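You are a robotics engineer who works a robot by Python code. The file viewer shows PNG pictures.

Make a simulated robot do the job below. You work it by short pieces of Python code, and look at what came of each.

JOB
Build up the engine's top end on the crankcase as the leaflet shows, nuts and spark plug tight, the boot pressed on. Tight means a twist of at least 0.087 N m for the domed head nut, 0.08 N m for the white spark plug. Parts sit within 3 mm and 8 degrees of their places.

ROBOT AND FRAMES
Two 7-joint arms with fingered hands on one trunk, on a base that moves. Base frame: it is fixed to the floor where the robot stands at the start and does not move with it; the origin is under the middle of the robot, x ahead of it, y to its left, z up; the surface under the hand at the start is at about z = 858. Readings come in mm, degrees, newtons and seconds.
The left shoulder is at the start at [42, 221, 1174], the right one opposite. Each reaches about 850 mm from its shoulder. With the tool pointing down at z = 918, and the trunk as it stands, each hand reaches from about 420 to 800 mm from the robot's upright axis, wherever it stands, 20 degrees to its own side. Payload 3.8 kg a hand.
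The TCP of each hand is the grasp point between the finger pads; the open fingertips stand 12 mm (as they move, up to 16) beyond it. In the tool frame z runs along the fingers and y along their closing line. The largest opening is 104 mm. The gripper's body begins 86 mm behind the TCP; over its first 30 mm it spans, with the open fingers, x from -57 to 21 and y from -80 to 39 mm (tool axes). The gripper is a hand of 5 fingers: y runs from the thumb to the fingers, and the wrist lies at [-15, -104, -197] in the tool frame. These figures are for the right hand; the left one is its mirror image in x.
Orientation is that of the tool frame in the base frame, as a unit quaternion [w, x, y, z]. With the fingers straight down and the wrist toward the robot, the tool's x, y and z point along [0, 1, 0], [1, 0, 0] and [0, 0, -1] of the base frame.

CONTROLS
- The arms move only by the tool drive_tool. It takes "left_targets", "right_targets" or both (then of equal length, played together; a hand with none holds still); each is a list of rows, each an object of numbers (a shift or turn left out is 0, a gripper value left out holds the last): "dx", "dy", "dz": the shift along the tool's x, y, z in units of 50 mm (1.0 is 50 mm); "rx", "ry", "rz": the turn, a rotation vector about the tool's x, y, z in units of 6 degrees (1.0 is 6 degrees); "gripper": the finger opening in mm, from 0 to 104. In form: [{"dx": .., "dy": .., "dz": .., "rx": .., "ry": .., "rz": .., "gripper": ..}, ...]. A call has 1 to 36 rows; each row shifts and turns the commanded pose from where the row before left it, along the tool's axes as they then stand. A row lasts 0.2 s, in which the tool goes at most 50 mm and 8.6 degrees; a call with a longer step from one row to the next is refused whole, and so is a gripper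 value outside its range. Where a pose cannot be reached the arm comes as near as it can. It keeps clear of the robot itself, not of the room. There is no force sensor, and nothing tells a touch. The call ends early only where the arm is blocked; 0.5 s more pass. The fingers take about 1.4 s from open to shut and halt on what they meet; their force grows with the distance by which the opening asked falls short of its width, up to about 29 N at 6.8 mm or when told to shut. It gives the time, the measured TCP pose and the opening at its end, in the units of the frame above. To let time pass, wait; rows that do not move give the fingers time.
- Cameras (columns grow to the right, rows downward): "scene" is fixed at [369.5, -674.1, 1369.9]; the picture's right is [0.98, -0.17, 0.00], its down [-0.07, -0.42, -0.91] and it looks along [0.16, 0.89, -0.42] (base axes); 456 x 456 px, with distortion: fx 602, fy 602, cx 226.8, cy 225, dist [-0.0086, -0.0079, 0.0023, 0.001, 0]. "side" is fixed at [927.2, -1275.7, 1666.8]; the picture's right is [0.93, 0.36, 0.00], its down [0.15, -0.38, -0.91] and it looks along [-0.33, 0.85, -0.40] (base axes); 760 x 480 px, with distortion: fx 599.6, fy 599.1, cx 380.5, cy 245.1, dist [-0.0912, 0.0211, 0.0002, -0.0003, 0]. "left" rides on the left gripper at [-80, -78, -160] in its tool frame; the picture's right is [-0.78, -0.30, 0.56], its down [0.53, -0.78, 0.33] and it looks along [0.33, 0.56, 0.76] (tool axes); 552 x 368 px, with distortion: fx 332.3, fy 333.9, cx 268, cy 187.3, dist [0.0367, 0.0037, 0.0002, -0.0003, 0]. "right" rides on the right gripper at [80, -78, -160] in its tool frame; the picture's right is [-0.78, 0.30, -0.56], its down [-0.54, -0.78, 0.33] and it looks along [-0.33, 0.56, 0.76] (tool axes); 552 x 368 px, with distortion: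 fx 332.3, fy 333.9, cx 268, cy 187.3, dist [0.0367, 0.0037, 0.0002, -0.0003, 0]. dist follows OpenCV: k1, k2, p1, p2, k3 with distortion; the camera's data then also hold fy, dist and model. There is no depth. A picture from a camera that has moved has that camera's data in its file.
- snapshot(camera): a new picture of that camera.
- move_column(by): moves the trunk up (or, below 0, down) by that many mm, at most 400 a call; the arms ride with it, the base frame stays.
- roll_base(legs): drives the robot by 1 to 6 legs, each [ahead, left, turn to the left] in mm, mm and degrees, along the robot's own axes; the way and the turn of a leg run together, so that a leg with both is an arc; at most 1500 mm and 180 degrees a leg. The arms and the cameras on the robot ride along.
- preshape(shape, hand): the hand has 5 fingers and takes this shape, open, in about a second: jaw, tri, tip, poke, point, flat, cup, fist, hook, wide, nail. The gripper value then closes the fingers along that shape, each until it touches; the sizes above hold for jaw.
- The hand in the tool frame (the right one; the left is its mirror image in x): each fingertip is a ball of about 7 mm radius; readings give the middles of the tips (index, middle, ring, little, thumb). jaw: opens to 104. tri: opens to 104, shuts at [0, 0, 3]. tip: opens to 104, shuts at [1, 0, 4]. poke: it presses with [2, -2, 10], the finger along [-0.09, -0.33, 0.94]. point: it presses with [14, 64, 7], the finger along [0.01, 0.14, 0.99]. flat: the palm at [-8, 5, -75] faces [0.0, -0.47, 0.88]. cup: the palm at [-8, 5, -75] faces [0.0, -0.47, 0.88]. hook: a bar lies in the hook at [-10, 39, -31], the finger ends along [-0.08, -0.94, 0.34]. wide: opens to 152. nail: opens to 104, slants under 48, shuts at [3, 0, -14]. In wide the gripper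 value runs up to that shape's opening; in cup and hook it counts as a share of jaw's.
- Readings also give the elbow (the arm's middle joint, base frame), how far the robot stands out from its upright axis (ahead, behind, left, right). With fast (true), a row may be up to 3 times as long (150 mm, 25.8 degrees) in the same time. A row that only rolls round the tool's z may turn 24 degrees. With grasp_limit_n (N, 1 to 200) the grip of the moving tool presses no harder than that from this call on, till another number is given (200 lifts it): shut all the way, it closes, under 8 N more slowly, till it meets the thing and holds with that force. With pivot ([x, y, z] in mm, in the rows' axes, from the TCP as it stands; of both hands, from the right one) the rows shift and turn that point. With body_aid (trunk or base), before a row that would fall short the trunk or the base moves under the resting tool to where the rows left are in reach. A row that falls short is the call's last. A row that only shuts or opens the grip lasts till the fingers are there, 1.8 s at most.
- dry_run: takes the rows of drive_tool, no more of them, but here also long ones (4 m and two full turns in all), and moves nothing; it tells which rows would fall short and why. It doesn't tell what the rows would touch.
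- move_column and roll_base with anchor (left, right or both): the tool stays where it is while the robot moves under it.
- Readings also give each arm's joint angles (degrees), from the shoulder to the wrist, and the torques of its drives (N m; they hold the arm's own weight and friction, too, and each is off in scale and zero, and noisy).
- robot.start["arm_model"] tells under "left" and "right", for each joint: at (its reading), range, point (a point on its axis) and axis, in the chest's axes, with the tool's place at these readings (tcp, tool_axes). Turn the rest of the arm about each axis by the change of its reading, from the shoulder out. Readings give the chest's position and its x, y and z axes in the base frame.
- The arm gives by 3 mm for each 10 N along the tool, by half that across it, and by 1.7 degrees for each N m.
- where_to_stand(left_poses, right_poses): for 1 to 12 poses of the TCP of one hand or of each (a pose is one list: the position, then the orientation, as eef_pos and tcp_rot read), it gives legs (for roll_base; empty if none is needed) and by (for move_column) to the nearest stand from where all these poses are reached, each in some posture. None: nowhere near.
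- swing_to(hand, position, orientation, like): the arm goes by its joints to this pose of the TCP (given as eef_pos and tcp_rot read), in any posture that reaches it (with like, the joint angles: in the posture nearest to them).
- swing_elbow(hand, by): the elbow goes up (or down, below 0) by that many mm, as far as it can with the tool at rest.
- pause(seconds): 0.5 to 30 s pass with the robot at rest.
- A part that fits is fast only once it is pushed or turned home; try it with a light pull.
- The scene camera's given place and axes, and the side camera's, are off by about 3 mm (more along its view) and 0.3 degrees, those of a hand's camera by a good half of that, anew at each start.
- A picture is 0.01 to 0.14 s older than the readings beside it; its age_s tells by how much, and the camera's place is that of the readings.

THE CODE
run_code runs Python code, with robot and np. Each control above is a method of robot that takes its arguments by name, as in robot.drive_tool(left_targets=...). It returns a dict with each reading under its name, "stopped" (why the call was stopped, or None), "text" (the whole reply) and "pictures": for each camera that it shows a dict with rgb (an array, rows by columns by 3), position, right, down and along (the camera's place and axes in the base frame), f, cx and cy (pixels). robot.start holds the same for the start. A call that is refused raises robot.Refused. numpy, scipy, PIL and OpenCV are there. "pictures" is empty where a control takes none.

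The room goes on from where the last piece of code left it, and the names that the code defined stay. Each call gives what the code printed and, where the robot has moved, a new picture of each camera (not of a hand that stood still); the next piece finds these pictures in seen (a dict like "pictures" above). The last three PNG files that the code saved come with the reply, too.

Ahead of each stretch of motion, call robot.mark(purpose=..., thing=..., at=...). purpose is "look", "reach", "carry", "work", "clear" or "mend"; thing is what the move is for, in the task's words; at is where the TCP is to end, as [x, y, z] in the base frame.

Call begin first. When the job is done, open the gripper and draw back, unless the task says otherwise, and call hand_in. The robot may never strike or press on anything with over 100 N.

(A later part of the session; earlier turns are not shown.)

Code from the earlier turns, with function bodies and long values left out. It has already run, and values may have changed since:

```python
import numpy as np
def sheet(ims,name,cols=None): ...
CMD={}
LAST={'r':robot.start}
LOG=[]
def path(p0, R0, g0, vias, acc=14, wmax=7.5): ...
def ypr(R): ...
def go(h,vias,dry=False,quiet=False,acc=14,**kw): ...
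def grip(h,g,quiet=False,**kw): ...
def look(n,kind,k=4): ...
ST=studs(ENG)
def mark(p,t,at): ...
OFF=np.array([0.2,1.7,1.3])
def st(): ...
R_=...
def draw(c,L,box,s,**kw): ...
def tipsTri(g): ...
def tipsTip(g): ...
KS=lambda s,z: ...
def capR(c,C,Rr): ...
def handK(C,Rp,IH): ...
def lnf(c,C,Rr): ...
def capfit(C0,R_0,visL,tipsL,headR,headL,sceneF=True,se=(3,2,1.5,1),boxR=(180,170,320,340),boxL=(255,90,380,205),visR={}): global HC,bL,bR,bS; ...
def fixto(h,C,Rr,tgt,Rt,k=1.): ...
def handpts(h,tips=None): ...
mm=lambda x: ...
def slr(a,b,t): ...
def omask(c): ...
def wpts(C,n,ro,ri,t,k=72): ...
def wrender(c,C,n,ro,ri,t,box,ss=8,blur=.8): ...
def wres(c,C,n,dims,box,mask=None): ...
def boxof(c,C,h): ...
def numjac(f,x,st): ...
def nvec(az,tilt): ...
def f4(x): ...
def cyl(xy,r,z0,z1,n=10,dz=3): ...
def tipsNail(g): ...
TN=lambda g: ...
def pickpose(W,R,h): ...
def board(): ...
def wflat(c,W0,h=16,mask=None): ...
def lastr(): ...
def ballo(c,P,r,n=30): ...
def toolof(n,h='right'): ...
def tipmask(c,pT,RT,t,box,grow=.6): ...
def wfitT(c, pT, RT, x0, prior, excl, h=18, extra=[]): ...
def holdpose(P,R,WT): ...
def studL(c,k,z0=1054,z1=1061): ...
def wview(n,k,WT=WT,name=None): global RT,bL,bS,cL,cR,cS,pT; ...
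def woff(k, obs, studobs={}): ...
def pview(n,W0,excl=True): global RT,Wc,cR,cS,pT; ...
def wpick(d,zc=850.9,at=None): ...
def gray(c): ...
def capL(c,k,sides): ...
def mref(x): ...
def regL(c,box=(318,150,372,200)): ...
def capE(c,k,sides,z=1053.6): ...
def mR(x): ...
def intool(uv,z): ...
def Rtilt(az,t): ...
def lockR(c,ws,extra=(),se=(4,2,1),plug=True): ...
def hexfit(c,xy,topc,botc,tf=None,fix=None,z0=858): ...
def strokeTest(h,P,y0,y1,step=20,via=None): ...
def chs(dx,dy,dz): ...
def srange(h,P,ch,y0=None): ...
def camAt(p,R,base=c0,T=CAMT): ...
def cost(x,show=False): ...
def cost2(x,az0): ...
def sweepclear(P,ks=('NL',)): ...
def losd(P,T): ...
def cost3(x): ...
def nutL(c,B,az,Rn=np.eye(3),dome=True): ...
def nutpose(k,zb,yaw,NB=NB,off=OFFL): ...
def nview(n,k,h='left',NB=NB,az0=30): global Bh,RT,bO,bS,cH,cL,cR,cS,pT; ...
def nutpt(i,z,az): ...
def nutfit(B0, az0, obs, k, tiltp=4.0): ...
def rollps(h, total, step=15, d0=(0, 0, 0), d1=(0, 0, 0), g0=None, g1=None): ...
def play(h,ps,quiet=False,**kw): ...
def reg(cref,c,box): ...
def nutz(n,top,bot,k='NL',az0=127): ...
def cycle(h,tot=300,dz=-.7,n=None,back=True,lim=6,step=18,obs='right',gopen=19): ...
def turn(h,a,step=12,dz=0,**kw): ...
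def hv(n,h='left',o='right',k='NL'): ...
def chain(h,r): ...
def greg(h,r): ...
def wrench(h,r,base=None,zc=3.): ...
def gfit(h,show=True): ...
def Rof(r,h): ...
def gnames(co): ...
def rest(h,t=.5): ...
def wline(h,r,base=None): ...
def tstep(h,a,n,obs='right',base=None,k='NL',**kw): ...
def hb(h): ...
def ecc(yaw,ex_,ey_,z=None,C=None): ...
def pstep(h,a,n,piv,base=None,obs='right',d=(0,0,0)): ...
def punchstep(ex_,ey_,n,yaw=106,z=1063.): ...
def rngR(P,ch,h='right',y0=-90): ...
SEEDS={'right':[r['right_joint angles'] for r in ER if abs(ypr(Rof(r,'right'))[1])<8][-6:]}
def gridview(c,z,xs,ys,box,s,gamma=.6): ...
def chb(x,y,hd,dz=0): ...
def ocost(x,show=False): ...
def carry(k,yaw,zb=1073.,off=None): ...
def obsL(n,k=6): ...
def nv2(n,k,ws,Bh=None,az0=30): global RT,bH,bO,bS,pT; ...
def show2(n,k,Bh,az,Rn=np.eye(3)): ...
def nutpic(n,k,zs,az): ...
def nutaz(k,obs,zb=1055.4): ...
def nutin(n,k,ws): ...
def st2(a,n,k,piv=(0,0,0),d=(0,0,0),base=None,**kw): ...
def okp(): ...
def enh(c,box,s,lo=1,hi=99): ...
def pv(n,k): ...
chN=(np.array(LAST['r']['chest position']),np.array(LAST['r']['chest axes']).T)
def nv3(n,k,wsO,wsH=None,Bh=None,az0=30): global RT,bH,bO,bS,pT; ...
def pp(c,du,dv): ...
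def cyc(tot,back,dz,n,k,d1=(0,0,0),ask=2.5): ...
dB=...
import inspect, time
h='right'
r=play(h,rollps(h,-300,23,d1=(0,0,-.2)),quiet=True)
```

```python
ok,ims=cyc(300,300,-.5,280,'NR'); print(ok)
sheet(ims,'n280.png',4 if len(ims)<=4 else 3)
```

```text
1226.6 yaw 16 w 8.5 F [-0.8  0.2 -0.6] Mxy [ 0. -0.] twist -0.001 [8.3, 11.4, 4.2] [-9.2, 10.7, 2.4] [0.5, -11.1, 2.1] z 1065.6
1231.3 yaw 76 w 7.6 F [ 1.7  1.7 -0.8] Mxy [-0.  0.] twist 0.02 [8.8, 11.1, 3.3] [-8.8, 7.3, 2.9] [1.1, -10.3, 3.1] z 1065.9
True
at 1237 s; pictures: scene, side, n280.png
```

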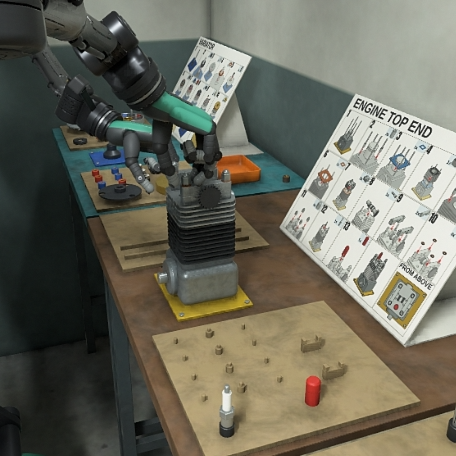

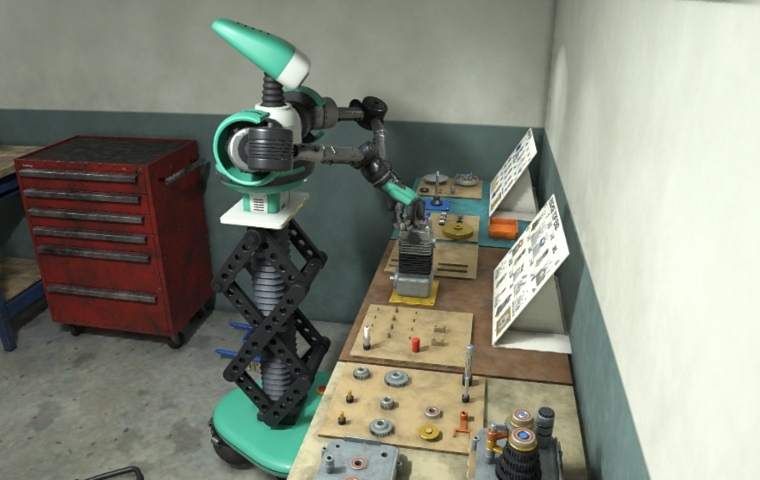

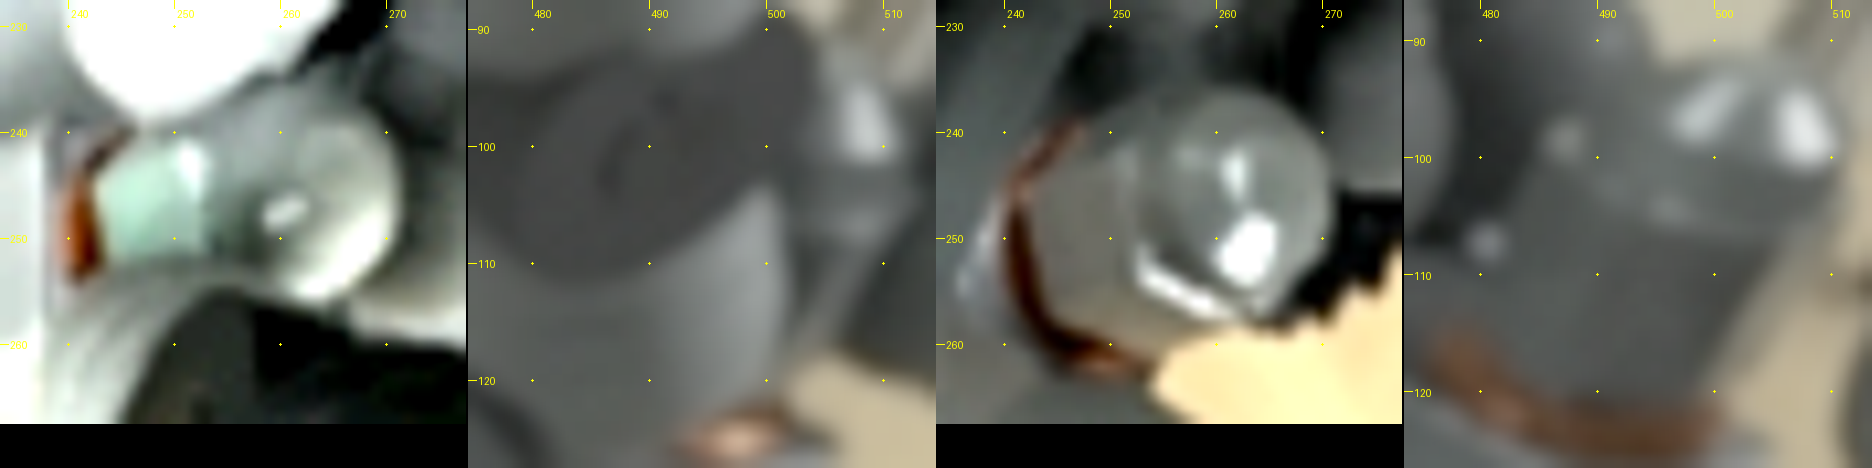

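```python
ok,ims=cyc(300,300,-.3,281,'NR'); print(ok)
ims2=[]
if ok:
    ok,ims2=cyc(300,300,-.2,282,'NR'); print(ok)
sheet(ims+ims2,'n281.png',4)
```

```text
1237.9 yaw 16 w 5.3 F [-0.7 -0.7 -0.2] Mxy [0. 0.] twist -0.057 [9.2, 9.9, 3.2] [-9.1, 8.1, 3.8] [0.2, -11.0, 3.6] z 1064.7
1242.4 yaw 76 w 2.1 F [-0.  -0.8  0. ] Mxy [-0. -0.] twist 0.044 [8.1, 7.3, 2.9] [-8.1, 8.0, 5.2] [1.2, -10.1, 3.4] z 1065.9
True
1248.6 yaw 16 w 8.6 F [ 0.3  0.6 -0.8] Mxy [-0. -0.] twist -0.007 [9.4, 10.0, 4.2] [-9.0, 8.6, 2.8] [-0.2, -11.1, 2.8] z 1066.0
1253.3 yaw 76 w 5.3 F [ 0.7  2.5 -0.1] Mxy [0. 0.] twist 0.006 [7.8, 6.4, 3.8] [-8.8, 8.2, 3.0] [0.0, -6.6, 2.5] z 1065.4
True
at 1259 s; pictures: scene, side, n281.png
```

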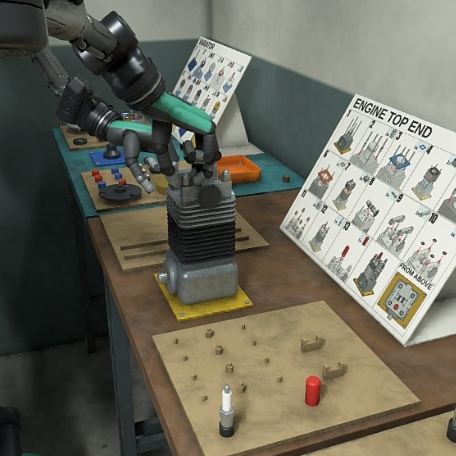

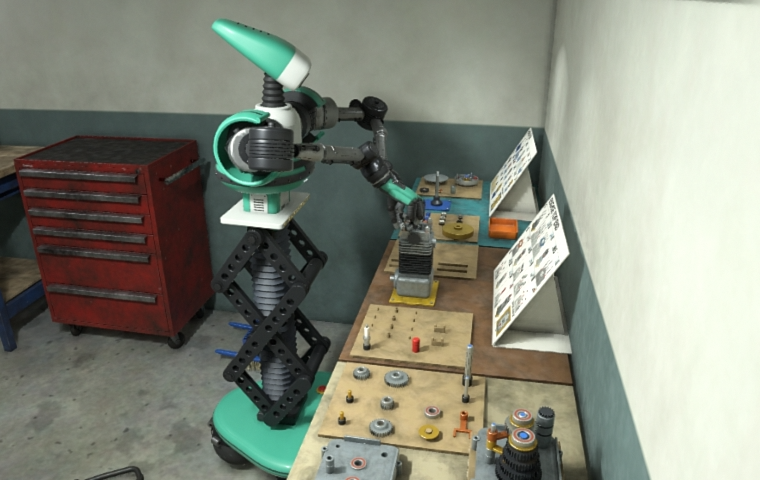

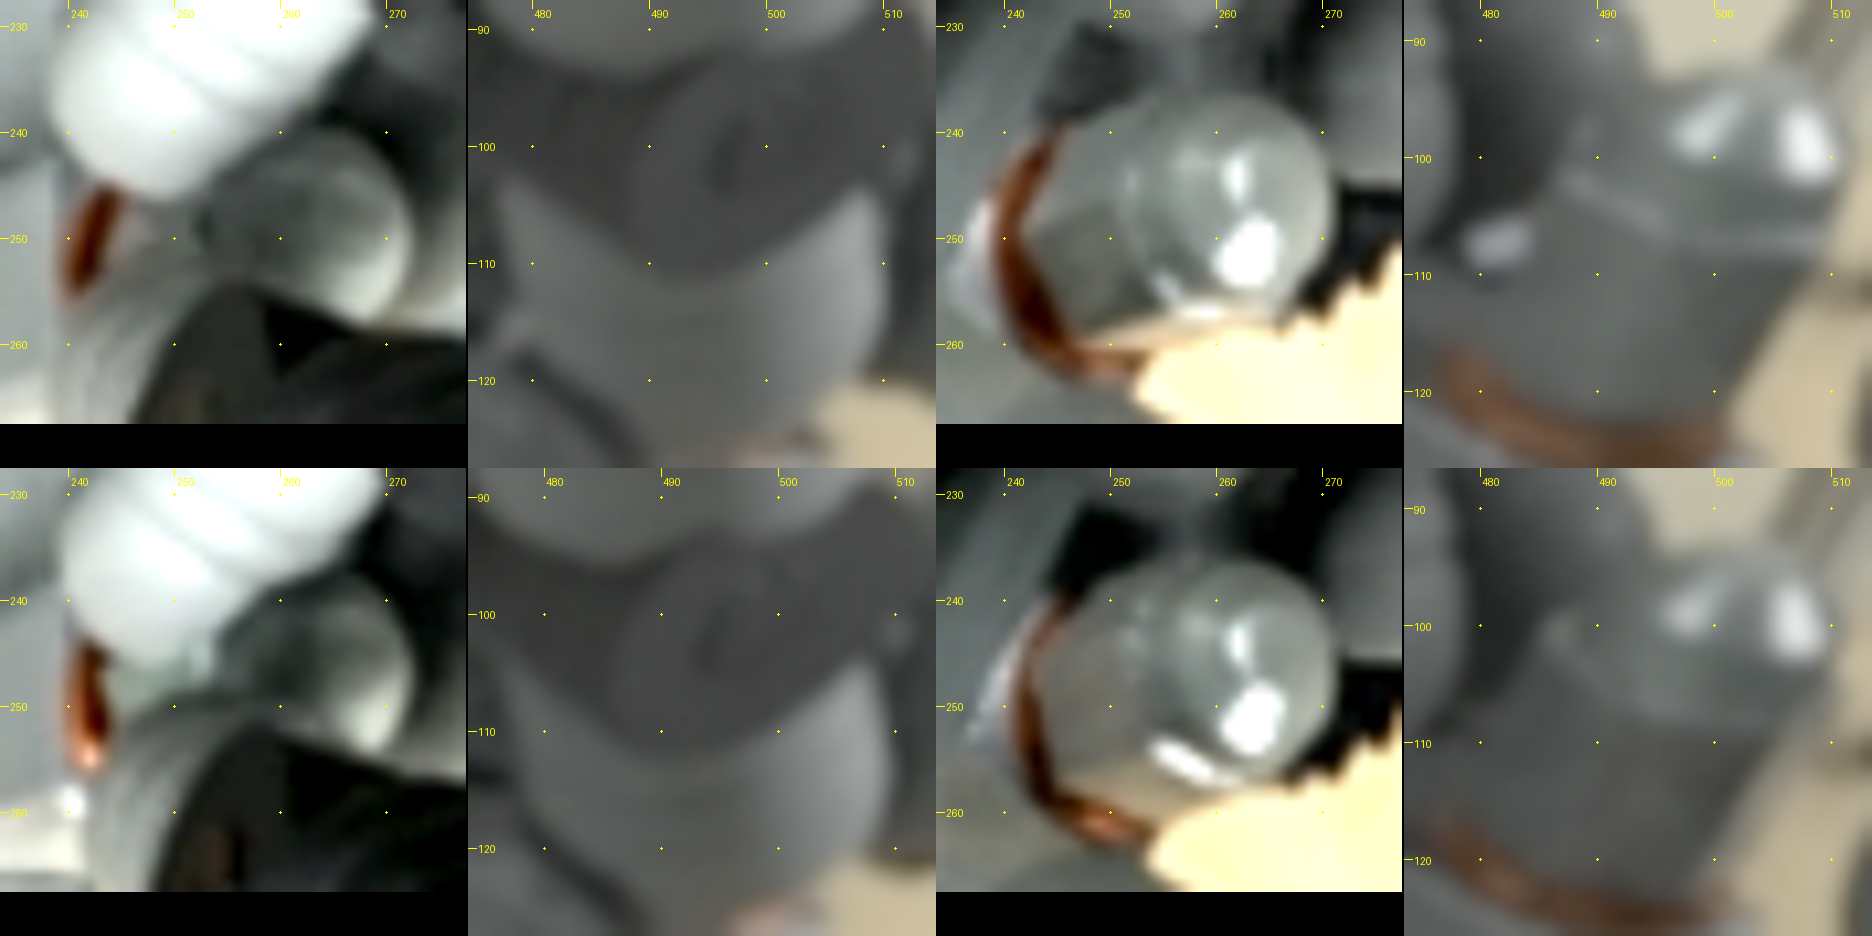

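```python
r=grip(h,2.5,quiet=True,grasp_limit_n=6); wline(h,r)
ims=pv('283s','NR')
if r['right_gripper_width']>=1.5:
    r=play(h,rollps(h,180,15),quiet=True); wline(h,r); ims+=pv('283e','NR')
sheet(ims,'n283.png',4)
```

```text
1259.9 yaw 16 w 5.4 F [-0.2  1.2 -0.3] Mxy [0.01 0.  ] twist -0.053 [8.0, 6.9, 3.6] [-7.9, 7.0, 2.5] [-0.6, -6.8, 2.5] z 1064.7
1263.5 yaw -164 w 2.7 F [4.1 1.1 1.6] Mxy [ 0.   -0.01] twist -0.082 [7.9, 6.6, 4.5] [-9.1, 5.6, 3.9] [-3.2, -7.6, 1.6] z 1065.5
at 1263 s; pictures: scene, right, side, n283.png
```

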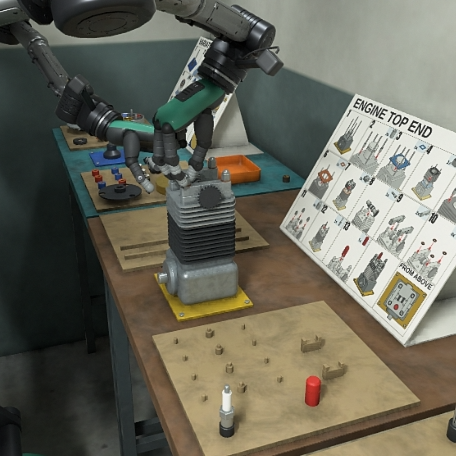

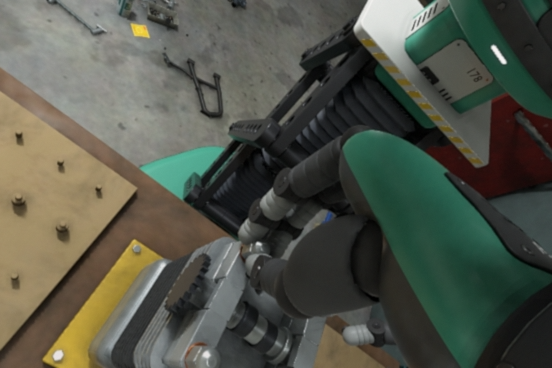

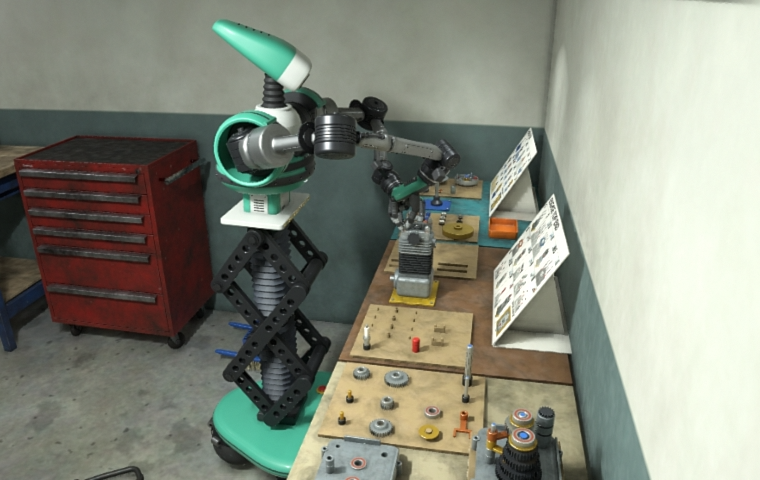

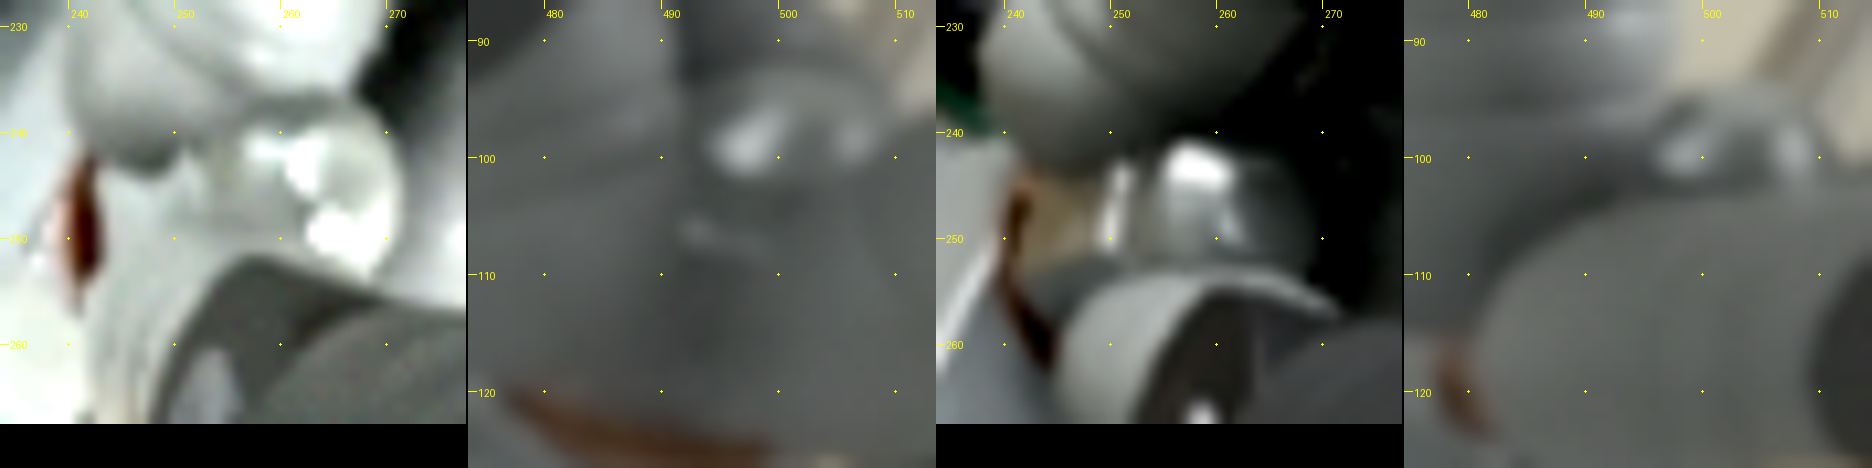

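```python
r=LAST['r']; print([k for k in r.keys()])
print(r['chest position'], r.get('left_joint angles'), r.get('right_joint angles'))
L=[(i,e) for i,e in enumerate(LOG) if e[0]=='left' and abs(e[1][0][2]-1063)<6 and np.hypot(*(e[1][0][:2]-ST['NL']))<12]
print(len(L))
for i,e in L[-75:]:
    d=e[3]; t=d['left_fingertips']
    v=e[1][1].T@(np.array([*ST['NL'],1060])-e[1][0])
    print(i,d['time_s'],'yaw',round(ypr(e[1][1])[0]),'nut_cmd',v[:2].round(1),'z',e[1][0][2].round(1),'ask',e[2],'w',d['left_gripper_width'],t[0],t[4],'R' if d.get('rest') else '')
```

```text
['stopped', 'text', 'time_s', 'left_eef_pos', 'left_tcp_rot', 'left_gripper_width', 'left_shape', 'left_fingertips', 'left_joint angles', 'left_joint torques', 'left_elbow', 'right_eef_pos', 'right_tcp_rot', 'right_gripper_width', 'right_shape', 'right_fingertips', 'right_joint angles', 'right_joint torques', 'right_elbow', "right joints allow a turn about the tool's z of", 'trunk travel left (down, up)', 'robot x, y, heading', 'stands out', 'chest position', 'chest axes', 'pictures']
[-5.5, 210.0, 1272.3] [87.7, 53.8, -114.8, 127.8, 0.8, -32.6, 130.8] [111.2, 28.8, -119.2, 82.6, -46.0, 101.7, 40.1]
89
245 912.1 yaw 155 nut_cmd [-0.8  0.1] z 1065.3 ask 0 w 4.4 [-8.6, 10.1, 3.8] [1.1, -10.2, 2.7] 
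246 913.7 yaw 155 nut_cmd [-0.8  0.1] z 1065.3 ask 19 w 18.8 [-8.9, 15.9, 4.7] [-0.2, -17.6, 3.0] 
247 917.7 yaw 95 nut_cmd [-0.3  0.8] z 1065.3 ask 19 w 19.0 [-8.9, 15.9, 4.7] [-0.2, -17.6, 3.0] 
248 918.8 yaw 95 nut_cmd [-0.3  0.8] z 1065.3 ask 0 w 4.1 [-9.8, 7.8, 4.3] [-0.4, -10.8, 3.2] 
249 923.4 yaw 155 nut_cmd [-0.8  0.1] z 1064.8 ask 0 w 4.0 [-9.8, 7.8, 4.3] [1.1, -11.1, 3.4] 
250 925.0 yaw 155 nut_cmd [-0.8  0.1] z 1064.8 ask 19 w 19.0 [-8.9, 16.3, 4.3] [0.1, -16.7, 2.5] 
251 929.0 yaw 95 nut_cmd [-0.3  0.8] z 1064.8 ask 19 w 18.3 [-8.6, 15.9, 4.4] [0.1, -16.7, 2.5] 
252 930.1 yaw 95 nut_cmd [-0.3  0.8] z 1064.8 ask 0 w 6.6 [-9.2, 7.7, 4.1] [-0.2, -10.6, 1.9] 
253 934.7 yaw 155 nut_cmd [-0.8  0.1] z 1064.4 ask 0 w 3.2 [-8.9, 7.8, 3.6] [0.7, -10.5, 2.4] 
254 936.2 yaw 155 nut_cmd [-0.8  0.1] z 1064.4 ask 19 w 18.8 [-9.6, 17.5, 3.9] [0.1, -17.7, 2.8] 
255 940.4 yaw 95 nut_cmd [-0.3  0.8] z 1064.4 ask 19 w 18.9 [-8.8, 15.3, 4.4] [0.1, -17.7, 2.8] 
256 941.6 yaw 95 nut_cmd [-0.3  0.8] z 1064.4 ask 0 w 4.2 [-8.3, 7.7, 4.2] [-0.1, -10.6, 2.3] 
257 942.9 yaw 35 nut_cmd [0.5 0.6] z 1064.4 ask 0 w 4.1 [-8.3, 7.7, 4.2] [-1.1, -11.2, 3.5] 
258 944.2 yaw -25 nut_cmd [ 0.8 -0.1] z 1064.4 ask 0 w 5.5 [-9.0, 6.9, 2.4] [-1.1, -11.2, 3.5] 
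259 945.5 yaw -85 nut_cmd [ 0.3 -0.8] z 1064.4 ask 0 w 4.4 [-9.0, 6.9, 2.4] [3.2, -9.3, 2.3] 
260 946.5 yaw -101 nut_cmd [ 0.1 -0.8] z 1064.4 ask 0 w 2.2 [-7.8, 6.8, 3.0] [0.5, -6.4, 2.4] 
261 947.4 yaw -117 nut_cmd [-0.2 -0.8] z 1064.4 ask 0 w 1.7 [-9.2, 5.9, 2.5] [-1.8, -5.8, 1.4] 
262 950.5 yaw -117 nut_cmd [-0.2 -0.8] z 1064.4 ask 19 w 19.6 [-8.9, 15.8, 4.5] [0.2, -18.0, 3.5] 
263 951.0 yaw -117 nut_cmd [-0.2 -0.8] z 1064.4 ask 19 w 19.7 [-8.9, 15.8, 4.5] [0.2, -18.0, 3.5] R
264 954.1 yaw 95 nut_cmd [-0.3  0.8] z 1064.4 ask 19 w 19.8 [-8.9, 15.8, 4.5] [0.2, -18.0, 3.5] 
265 954.6 yaw 95 nut_cmd [-0.3  0.8] z 1064.4 ask 19 w 19.8 [-8.9, 15.8, 4.5] [0.2, -18.0, 3.5] R
266 956.2 yaw 95 nut_cmd [-0.3  0.8] z 1064.4 ask 1 w 4.7 [-8.1, 7.0, 2.8] [-0.5, -8.0, 3.1] 
267 956.7 yaw 95 nut_cmd [-0.3  0.8] z 1064.4 ask 1 w 3.6 [-7.8, 5.0, 3.0] [-0.5, -8.0, 3.1] R
268 957.6 yaw 75 nut_cmd [-0.   0.8] z 1064.4 ask 1 w 3.4 [-7.6, 7.8, 3.8] [-2.6, -7.0, 2.6] 
269 958.1 yaw 75 nut_cmd [-0.   0.8] z 1064.4 ask 1 w 3.8 [-8.2, 6.8, 3.5] [-2.1, -7.4, 1.4] R
270 959.0 yaw 55 nut_cmd [0.3 0.8] z 1064.4 ask 1 w 3.8 [-8.2, 6.8, 3.5] [-1.1, -7.1, 2.2] 
271 959.5 yaw 55 nut_cmd [0.3 0.8] z 1064.4 ask 1 w 3.8 [-8.2, 6.8, 3.5] [1.0, -6.9, 1.1] R
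272 959.9 yaw 55 nut_cmd [0.3 0.8] z 1066.9 ask 1 w 3.3 [-8.2, 6.8, 3.5] [1.0, -6.9, 1.1] 
273 960.4 yaw 55 nut_cmd [0.3 0.8] z 1066.9 ask 1 w 3.1 [-8.2, 6.8, 3.5] [1.4, -7.3, 2.4] R
274 960.9 yaw 55 nut_cmd [0.3 0.8] z 1066.9 ask 1 w 4.2 [-7.4, 5.8, 3.2] [0.9, -6.9, 1.6] R
275 961.4 yaw 55 nut_cmd [0.3 0.8] z 1066.9 ask 1 w 3.5 [-7.4, 5.8, 3.2] [0.9, -6.9, 1.6] R
282 967.5 yaw 100 nut_cmd [-0.9  1. ] z 1064.9 ask 19 w 19.4 [-8.6, 15.6, 4.4] [-0.5, -17.7, 2.8] 
283 968.0 yaw 100 nut_cmd [-0.9  1. ] z 1064.9 ask 19 w 19.4 [-8.6, 15.6, 4.4] [-0.5, -17.7, 2.8] R
284 968.8 yaw 100 nut_cmd [-0.9 -6. ] z 1064.9 ask 19 w 19.4 [-8.6, 15.6, 4.4] [-0.5, -17.7, 2.8] 
285 969.3 yaw 100 nut_cmd [-0.9 -6. ] z 1064.9 ask 19 w 19.5 [-8.6, 15.6, 4.4] [-0.5, -17.7, 2.8] R
286 970.3 yaw 100 nut_cmd [ -0.9 -11. ] z 1064.9 ask 19 w 20.1 [-8.6, 15.6, 4.4] [0.3, -20.6, 2.8] 
287 970.8 yaw 100 nut_cmd [ -0.9 -11. ] z 1064.9 ask 19 w 18.5 [-8.6, 15.6, 4.4] [0.1, -19.5, 4.0] R
296 978.6 yaw 100 nut_cmd [-0.9  1. ] z 1064.9 ask 19 w 20.8 [-8.9, 17.2, 3.4] [-0.5, -18.5, 2.7] 
297 979.1 yaw 100 nut_cmd [-0.9  1. ] z 1064.9 ask 19 w 20.8 [-8.9, 17.2, 3.4] [-0.5, -18.5, 2.7] R
298 979.6 yaw 100 nut_cmd [-0.9  1. ] z 1063.8 ask 19 w 20.8 [-8.9, 17.2, 3.4] [-0.5, -18.5, 2.7] 
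299 981.0 yaw 100 nut_cmd [-0.9  1. ] z 1063.8 ask 1 w 0.2 [-9.4, 3.8, 4.0] [-0.1, -8.1, 4.1] 
300 981.5 yaw 100 nut_cmd [-0.9  1. ] z 1063.8 ask 1 w 0.2 [-7.7, -5.1, 1.2] [-0.4, -2.8, 2.5] R
301 982.6 yaw 85 nut_cmd [-0.6  1.2] z 1063.8 ask 1 w 0.2 [-5.7, -7.3, 0.8] [2.5, -0.8, 0.8] 
302 983.1 yaw 85 nut_cmd [-0.6  1.2] z 1063.8 ask 1 w 0.2 [-5.7, -7.3, 0.8] [2.5, -0.8, 0.8] R
303 984.0 yaw 70 nut_cmd [-0.3  1.3] z 1063.8 ask 1 w 0.2 [-6.1, -7.2, 0.2] [2.6, -1.3, 0.8] 
304 984.5 yaw 70 nut_cmd [-0.3  1.3] z 1063.8 ask 1 w 0.2 [-6.1, -7.2, 0.2] [2.6, -1.3, 0.8] R
307 990.1 yaw 87 nut_cmd [-0.7  1.2] z 1064.2 ask 26 w 27.2 [0.0, 19.5, 3.2] [0.2, -20.8, 3.1] 
308 990.6 yaw 87 nut_cmd [-0.7  1.2] z 1064.2 ask 26 w 27.2 [0.0, 19.5, 3.2] [0.2, -20.8, 3.1] R
309 991.1 yaw 87 nut_cmd [-0.4 -0. ] z 1062.6 ask 26 w 27.2 [0.0, 19.5, 3.2] [0.2, -20.8, 3.1] 
310 992.9 yaw 87 nut_cmd [-0.4 -0. ] z 1062.6 ask 0 w 10.1 [-2.2, 10.2, 3.0] [-0.2, -10.3, 1.4] 
311 993.4 yaw 87 nut_cmd [-0.4 -0. ] z 1062.6 ask 0 w 10.0 [-2.7, 9.6, 4.8] [-1.1, -11.4, 2.1] R
312 994.2 yaw 73 nut_cmd [-0.4  0.1] z 1062.6 ask 0 w 10.0 [-2.6, 11.2, 3.7] [-2.7, -11.6, 2.3] 
313 994.8 yaw 73 nut_cmd [-0.4  0.1] z 1062.6 ask 0 w 10.0 [-2.6, 11.2, 3.7] [-2.7, -11.6, 2.3] R
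314 995.7 yaw 61 nut_cmd [-0.4  0.2] z 1062.6 ask 0 w 8.3 [-1.8, 3.7, 0.8] [-2.8, -3.5, -0.3] 
315 996.2 yaw 61 nut_cmd [-0.4  0.2] z 1062.6 ask 0 w 8.2 [-3.5, 4.0, 1.6] [-3.8, -3.4, -0.2] R
316 997.4 yaw 61 nut_cmd [-0.4  0.2] z 1062.6 ask 24 w 24.7 [-0.3, 18.8, 4.3] [0.3, -21.5, 2.3] 
317 998.6 yaw 86 nut_cmd [-3.1  0.6] z 1063.2 ask 24 w 24.8 [-0.3, 18.8, 4.3] [0.2, -19.8, 3.2] 
318 999.1 yaw 86 nut_cmd [-3.1  0.6] z 1063.2 ask 24 w 24.8 [-0.3, 18.8, 4.3] [0.2, -19.8, 3.2] R
319 1000.4 yaw 86 nut_cmd [-3.1  0.6] z 1063.2 ask 0 w 7.2 [-0.9, 8.1, 2.5] [-1.0, -7.4, 1.4] 
320 1000.9 yaw 86 nut_cmd [-3.1  0.6] z 1063.2 ask 0 w 5.1 [-0.9, 8.1, 2.5] [-1.0, -7.4, 1.4] R
321 1001.8 yaw 76 nut_cmd [-1.4  0.8] z 1063.2 ask 0 w 5.4 [-1.5, 6.7, 3.8] [-1.0, -7.4, 1.4] 
322 1002.3 yaw 76 nut_cmd [-1.4  0.8] z 1063.2 ask 0 w 5.3 [-1.5, 6.7, 3.8] [-1.0, -7.4, 1.4] R
323 1003.0 yaw 68 nut_cmd [-0.   0.8] z 1063.2 ask 0 w 5.0 [-1.5, 6.7, 3.8] [-2.0, -4.9, 1.3] 
324 1003.5 yaw 68 nut_cmd [-0.   0.8] z 1063.2 ask 0 w 5.0 [-1.5, 6.7, 3.8] [-2.0, -4.9, 1.3] R
325 1004.4 yaw 58 nut_cmd [0.5 0.5] z 1063.2 ask 0 w 5.0 [-1.5, 6.7, 3.8] [-2.9, -5.9, 1.1] 
326 1004.9 yaw 58 nut_cmd [0.5 0.5] z 1063.2 ask 0 w 5.0 [-1.5, 6.7, 3.8] [-2.9, -5.9, 1.1] R
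327 1005.9 yaw 48 nut_cmd [0.9 0.1] z 1063.2 ask 0 w 3.2 [-1.2, 7.1, 4.4] [-3.5, -5.4, 2.5] 
328 1006.5 yaw 48 nut_cmd [0.9 0.1] z 1063.2 ask 0 w 3.4 [-0.5, 8.5, 4.5] [-1.8, -6.5, 2.1] R
329 1007.3 yaw 38 nut_cmd [ 0.7 -0.3] z 1063.2 ask 0 w 3.4 [-0.5, 8.5, 4.5] [-1.8, -6.5, 2.1] 
330 1007.8 yaw 38 nut_cmd [ 0.7 -0.3] z 1063.2 ask 0 w 3.3 [-0.5, 8.5, 4.5] [-1.8, -6.5, 2.1] R
331 1008.6 yaw 28 nut_cmd [ 0.4 -0.7] z 1063.2 ask 0 w 3.4 [-0.3, 6.1, 3.7] [-3.2, -6.7, 1.7] 
332 1009.2 yaw 28 nut_cmd [ 0.4 -0.7] z 1063.2 ask 0 w 2.2 [-1.6, 5.2, 2.9] [-4.7, -3.9, 1.3] R
333 1010.5 yaw 28 nut_cmd [ 0.4 -0.7] z 1063.2 ask 24 w 27.9 [-1.1, 20.7, 4.3] [0.0, -19.7, 2.8] 
334 1013.0 yaw 106 nut_cmd [-2.8  0.9] z 1063.4 ask 24 w 27.6 [0.1, 20.0, 3.3] [0.0, -19.7, 2.8] 
335 1013.5 yaw 106 nut_cmd [-2.8  0.9] z 1063.4 ask 24 w 27.6 [0.1, 20.0, 3.3] [0.0, -19.7, 2.8] R
at 1263 s; pictures: none, as the robot has not moved
```

```python
print(chN)
for k in ['FR','FL','NR','PH']:
    for y0 in (90,30):
        print(k,y0,rngR([*ST[k],1063 if k!='PH' else 1055],chN,'left',y0))
R_=[(i,e) for i,e in enumerate(LOG) if e[0]=='right' and i<L[-1][0]][-1]
print(R_[1][1][0],ypr(R_[1][1][1]),R_[1][2],R_[1][3]['chest position'])
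```

```text
(array([  -6.8,  207.7, 1274.4]), array([[ 0.98, -0.19,  0.03],
       [ 0.19,  0.98,  0.01],
       [-0.03,  0.  ,  1.  ]]))
Traceback (most recent call last):
  File "code517", line 4, in <module>
    print(k,y0,rngR([*ST[k],1063 if k!='PH' else 1055],chN,'left',y0))
               ~~~~^^^^^^^^^^^^^^^^^^^^^^^^^^^^^^^^^^^^^^^^^^^^^^^^^^
  File "code454", line 7, in rngR
    for q0 in SEEDS[h]:
              ~~~~~^^^
KeyError: 'left'
at 1263 s; pictures: none, as the robot has not moved
```

```python
print(SEEDS)
SEEDS['left']=[LOG[319][3]['left_joint angles'],LOG[258][3]['left_joint angles'],LAST['r']['left_joint angles']]
print(SEEDS['left'], LOG[319][3]['chest position'], LOG[319][3]['robot x, y, heading'],LAST['r']['robot x, y, heading'])
for k in ['FR','FL','NR','PH']:
    print(k,rngR([*ST[k],1063 if k!='PH' else 1055],chN,'left',86))
R_=[(i,e) for i,e in enumerate(LOG) if e[0]=='right' and i<L[-1][0]][-1]
print(R_[1][1][0],ypr(R_[1][1][1]),R_[1][2],R_[1][3]['chest position'])
for i in range(333,352):
    e=LOG[i]; d=e[3]; t=d['left_fingertips']
    if e[0]!='left': print(i,'right'); continue
    v=e[1][1].T@(np.array([*ST['NL'],1060])-e[1][0])
    print(i,d['time_s'],'yaw',round(ypr(e[1][1])[0]),'nut_cmd',v[:2].round(1),'z',e[1][0][2].round(1),'ask',e[2],'w',d['left_gripper_width'],t[0],t[4],'R' if d.get('rest') else '')
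```

```text
{'right': [[98.7, 39.9, -109.8, 114.7, -137.9, 91.2, -109.7], [107.6, 24.9, -86.0, 114.5, -115.2, 91.6, -78.9], [106.9, 24.8, -86.8, 114.9, -116.2, 91.2, -78.2], [106.8, 24.8, -86.9, 115.0, -116.4, 91.2, -78.0], [106.8, 24.8, -86.9, 115.1, -116.4, 91.2, -78.0], [72.5, 61.3, -96.7, 125.6, -150.9, 28.5, -83.9]]}
[[119.6, 14.6, -122.4, 98.2, 101.3, -98.2, 158.3], [120.5, 52.1, -123.0, 126.1, 65.4, -48.4, 60.1], [87.7, 53.8, -114.8, 127.8, 0.8, -32.6, 130.8]] [-20.7, 107.4, 1274.4] [-0.7, 108.9, -0.3] [11.4, 217.3, 11.1]
FR None
FL [(86, [108, -21, -118, 53, 100, -103, 140]), (-134, [91, -8, -91, 33, 127, -97, -102])]
NR None
PH [(86, [104, -21, -109, 61, 94, -109, 151]), (-164, [91, -18, -93, 32, 122, -109, -121])]
[417.  72. 998.] [ 9. -6. 38.] 24 [-20.0, 106.7, 1277.2]
333 1010.5 yaw 28 nut_cmd [ 0.4 -0.7] z 1063.2 ask 24 w 27.9 [-1.1, 20.7, 4.3] [0.0, -19.7, 2.8] 
334 1013.0 yaw 106 nut_cmd [-2.8  0.9] z 1063.4 ask 24 w 27.6 [0.1, 20.0, 3.3] [0.0, -19.7, 2.8] 
335 1013.5 yaw 106 nut_cmd [-2.8  0.9] z 1063.4 ask 24 w 27.6 [0.1, 20.0, 3.3] [0.0, -19.7, 2.8] R
336 1014.8 yaw 106 nut_cmd [ -2.8 -19.1] z 1063.0 ask 24 w 28.5 [0.1, 20.0, 3.3] [-0.3, -27.3, 3.9] 
337 1015.3 yaw 106 nut_cmd [ -2.8 -19.1] z 1063.0 ask 24 w 26.7 [0.1, 20.0, 3.3] [0.2, -25.2, 4.0] R
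338 1016.3 yaw 106 nut_cmd [ -2.8 -28.1] z 1063.0 ask 24 w 27.6 [0.1, 20.0, 3.3] [1.5, -28.9, 3.8] 
339 1016.8 yaw 106 nut_cmd [ -2.8 -28.1] z 1063.0 ask 24 w 27.6 [0.1, 20.0, 3.3] [1.3, -28.1, 4.3] R
340 1017.7 yaw 106 nut_cmd [ -2.8 -36.6] z 1063.0 ask 24 w 27.2 [0.1, 20.0, 3.3] [1.2, -30.5, 3.9] 
341 1018.2 yaw 106 nut_cmd [ -2.8 -36.6] z 1063.0 ask 24 w 27.4 [0.1, 20.0, 3.3] [1.2, -30.5, 3.9] R
342 1019.7 yaw 106 nut_cmd [ -5.3 -41.1] z 1063.0 ask 24 w 25.7 [0.1, 20.0, 3.3] [0.3, -19.9, 3.4] 
343 1020.2 yaw 106 nut_cmd [ -5.3 -41.1] z 1063.0 ask 24 w 25.7 [0.1, 20.0, 3.3] [0.3, -19.9, 3.4] R
344 1024.6 yaw 4 nut_cmd [-96.4  23.7] z 1004.0 ask 24 w 25.7 [0.1, 20.0, 3.3] [0.3, -19.9, 3.4] 
345 right
346 right
347 right
348 right
349 right
350 right
351 right
at 1263 s; pictures: none, as the robot has not moved
```

```python
print(LAST['r']['stands out'], LOG[319][3]['stands out'])
bs=[]
for e in LOG:
    b=tuple(np.round(e[3].get('robot x, y, heading',[0,0,0])))
    if not bs or np.abs(np.array(b)-bs[-1]).max()>4: bs.append(np.array(b))
print(bs)
def rng2(P,ch,h,y0s):
    for y0 in y0s:
        o=rngR(P,ch,h,y0)
        if o: return (o[0][0],o[1][0])
t0=time.time()
for b in [(0,109,0),(10,70,0),(20,50,0),(25,50,11),(30,20,0),(20,90,11),(20,90,-10)]:
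    ch=chb(*b)
    print(b,[(k,rng2([*ST[k],1063 if k!='PH' else 1060],ch,'left',(0,))) for k in ['FR','FL','NR','PH']],'R',rng2([*ST['PH'],1065],ch,'right',(-90,0,-180)))
print(time.time()-t0)
```

```text
[580.0, 358.0, 511.0, 418.0] [478.0, 321.0, 340.0, 529.0]
[array([-1.,  1.,  0.]), array([ -1., 109.,  -0.]), array([ 11., 217.,  11.])]
(0, 109, 0) [('FR', (130, -170)), ('FL', (130, -200)), ('NR', (120, -220)), ('PH', (120, -220))] R (60, -110)
(10, 70, 0) [('FR', (130, -200)), ('FL', (130, -200)), ('NR', (120, -220)), ('PH', (120, -220))] R (60, -80)
(20, 50, 0) [('FR', (130, -210)), ('FL', (130, -210)), ('NR', (120, -230)), ('PH', (120, -230))] R (70, -70)
(25, 50, 11) [('FR', (140, -160)), ('FL', (140, -190)), ('NR', (130, -220)), ('PH', (130, -210))] R (70, -290)
(30, 20, 0) [('FR', (130, -210)), ('FL', (130, -210)), ('NR', (120, -230)), ('PH', (120, -230))] R (70, -50)
(20, 90, 11) [('FR', (120, -150)), ('FL', (140, -180)), ('NR', (130, -210)), ('PH', (130, -210))] R (70, -290)
(20, 90, -10) [('FR', (120, -220)), ('FL', (110, -220)), ('NR', (110, -240)), ('PH', (100, -240))] R (60, -60)
9.41937804222107
at 1263 s; pictures: none, as the robot has not moved
```

```python
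b1=np.array(LAST['r']['robot x, y, heading']); lv=np.array([-np.sin(np.radians(b1[2])),np.cos(np.radians(b1[2]))])
for s in (-80,-100,-120,-140,-170):
    b=(*(b1[:2]+s*lv).round(1),b1[2]); ch=chb(*b)
    print(s,b,[(k,rng2([*ST[k],1063 if k!='PH' else 1060],ch,'left',(0,))) for k in ['FR','FL','NR','PH']],'R',rng2([*ST['PH'],1065],ch,'right',(-90,0,-180)),'plug',rng2([460.2,-149.6,912],ch,'right',(0,-30)),'boot',rng2([572.8,-115.9,882],ch,'right',(0,-30)))
print([ (j['range']) for j in robot.start['arm_model']['left']['joints']] if 'joints' in robot.start['arm_model']['left'] else robot.start['arm_model']['left'].keys())
```

```text
-80 (np.float64(26.8), np.float64(138.8), np.float64(11.1)) [('FR', (100, -140)), ('FL', (130, -170)), ('NR', (110, -210)), ('PH', (120, -220))] R (70, -280) plug (30, -320) boot (30, -320)
-100 (np.float64(30.7), np.float64(119.2), np.float64(11.1)) [('FR', (110, -150)), ('FL', (140, -190)), ('NR', (120, -220)), ('PH', (120, -220))] R (70, -280) plug (30, -310) boot (30, -320)
-120 (np.float64(34.5), np.float64(99.5), np.float64(11.1)) [('FR', (120, -160)), ('FL', (140, -200)), ('NR', (120, -220)), ('PH', (130, -220))] R (70, -280) plug (30, -310) boot (30, -330)
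-140 (np.float64(38.4), np.float64(79.9), np.float64(11.1)) [('FR', (130, -170)), ('FL', (140, -200)), ('NR', (130, -220)), ('PH', (130, -220))] R (70, -280) plug (40, -310) boot (40, -330)
-170 (np.float64(44.1), np.float64(50.5), np.float64(11.1)) [('FR', (140, -190)), ('FL', (140, -200)), ('NR', (130, -220)), ('PH', (130, -220))] R (70, -290) plug (40, -300) boot (40, -330)
dict_keys(['at', 'range', 'point', 'axis', 'slides', 'tcp', 'tool_axes'])
at 1263 s; pictures: none, as the robot has not moved
```

```python
mark('clear','domed head nut',[450,105,1115])
r=grip('right',19,quiet=True); wline('right',r)
a=look('H284','right',8); b,_=obsL('O284',8)
bH,_=lockR(a,['NR','FR'])
ims=[]
for k in['NR','FR']:
    M=np.array([*ST[k],1063.]); bx=tuple(boxof(bH,M,20)); ims.append(draw(enh(bH,tuple(int(v) for v in boxof(bH,M,12)),1,1,99),[],bx,11.5,gamma=.8))
for k in['NR','FR','FL','NL']:
    M=np.array([*ST[k],1063.]); bx=tuple(boxof(b,M,20)); ims.append(draw(b,[],bx,11.5,gamma=.6))
sheet(ims,'n284.png',3)
```

```text
1264.6 yaw -164 w 19.6 F [0.1 0.5 2.4] Mxy [-0.   -0.01] twist -0.025 [8.9, 17.9, 4.4] [-9.4, 16.1, 3.6] [-0.6, -17.1, 2.9] z 1064.0
fit [-0.21 -0.02  0.17 -0.01 -0.    0.02] sd [0.51 0.56 1.09 0.12 0.12 0.12]
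 line res [0.57, -0.36, 0.13]
at 1267 s; pictures: scene, right, side, n284.png
```

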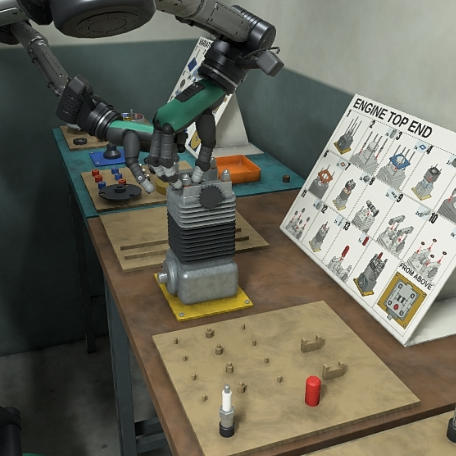

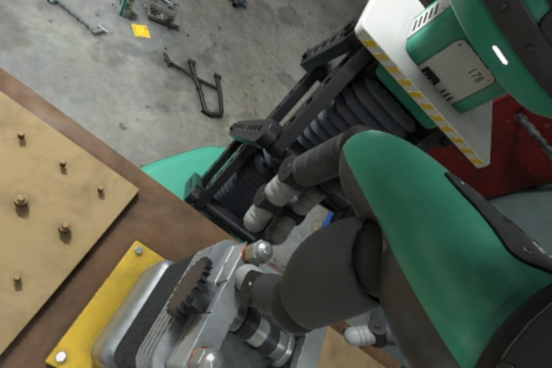

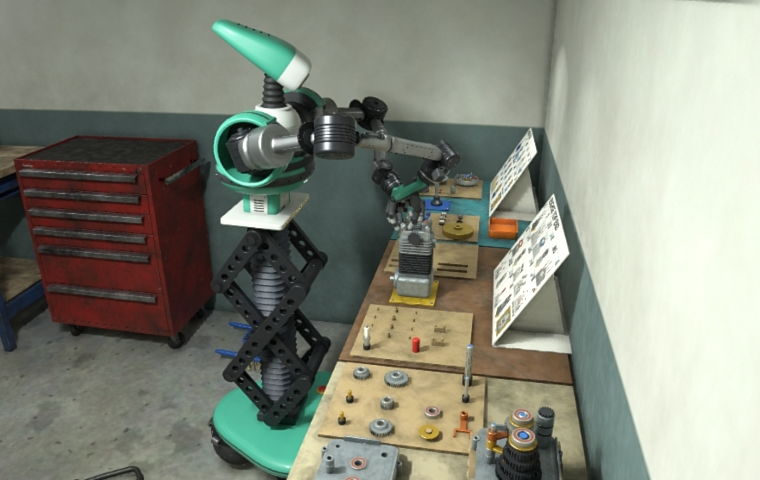

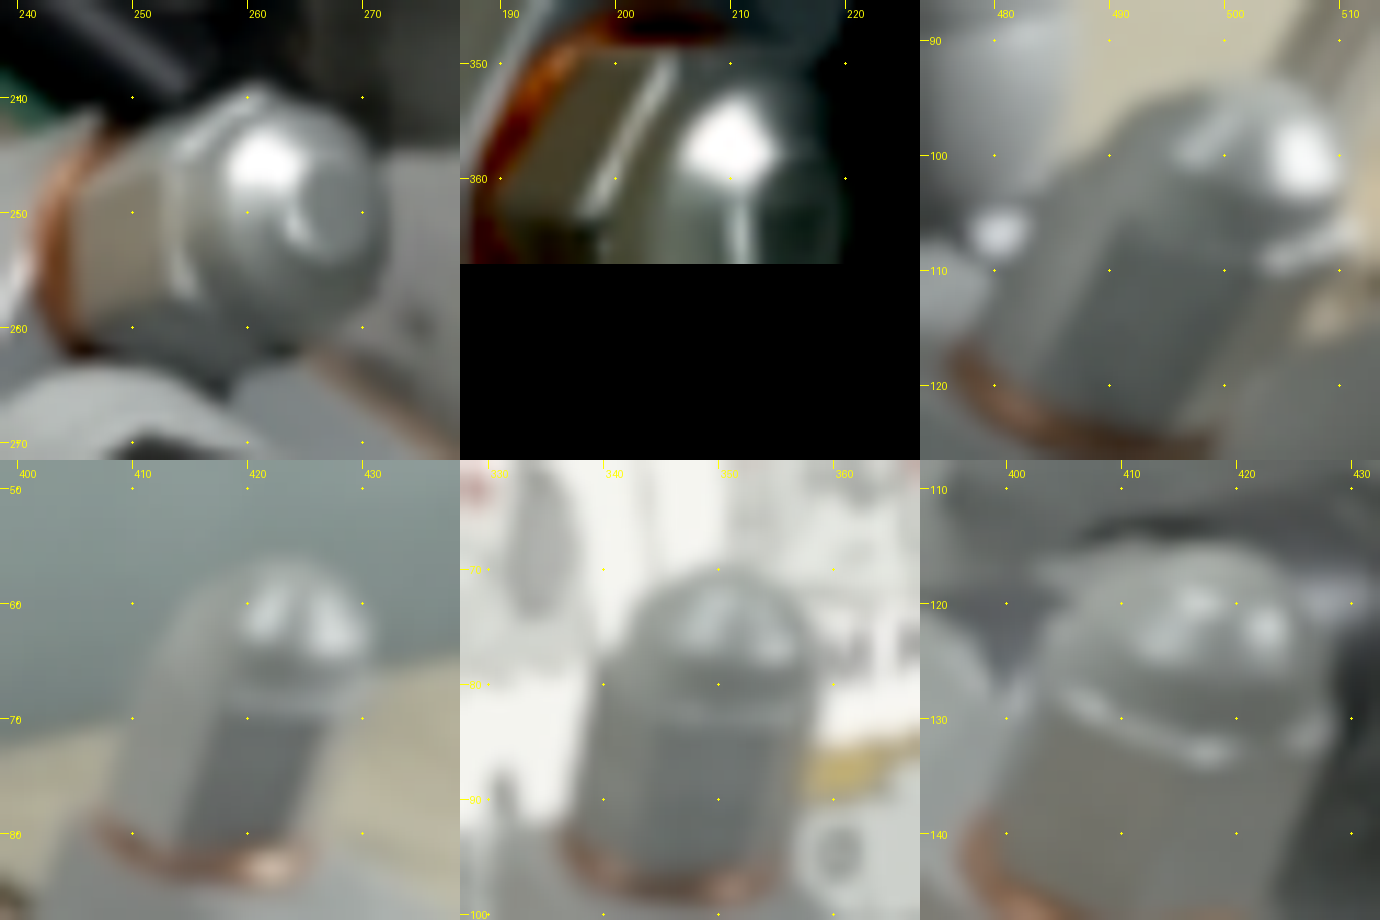

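```python
AZ={}
AZ['NR']=nutaz('NR',[(bH,[(253,246.5),(253.5,257.5),(261,239.5)]),(b,[(491,106),(503,110),(511,107)])])
AZ['FR']=nutaz('FR',[(bH,[(197.5,363),(204.5,349.5)]),(b,[(418,68.5),(427.5,69.5)])])
AZ['FL']=nutaz('FL',[(b,[(345,83),(355.5,83)])])
AZ['NL']=nutaz('NL',[(b,[(405,128),(417.5,133.5),(428,131)])])
ims=[]
for c,k in[(bH,'NR'),(bH,'FR'),(b,'NR'),(b,'FR'),(b,'FL'),(b,'NL')]:
    M=np.array([*ST[k],1063.]); L=nutL(c,np.array([*ST[k],1055.4]),AZ[k]+30); ims.append(draw(c,L,tuple(boxof(c,M,20)),11.5,gamma=.6))
sheet(ims,'n284b.png',3)
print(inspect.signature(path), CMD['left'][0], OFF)
```

```text
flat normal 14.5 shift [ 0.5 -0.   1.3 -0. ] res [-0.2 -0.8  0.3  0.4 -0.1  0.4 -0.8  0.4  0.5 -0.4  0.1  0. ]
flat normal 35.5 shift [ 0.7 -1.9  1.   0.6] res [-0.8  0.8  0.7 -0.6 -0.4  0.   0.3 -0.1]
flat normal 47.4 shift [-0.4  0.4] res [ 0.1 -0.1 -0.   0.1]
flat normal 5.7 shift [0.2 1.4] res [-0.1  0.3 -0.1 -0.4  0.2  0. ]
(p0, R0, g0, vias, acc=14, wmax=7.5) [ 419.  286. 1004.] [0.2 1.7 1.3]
at 1267 s; pictures: n284b.png
```

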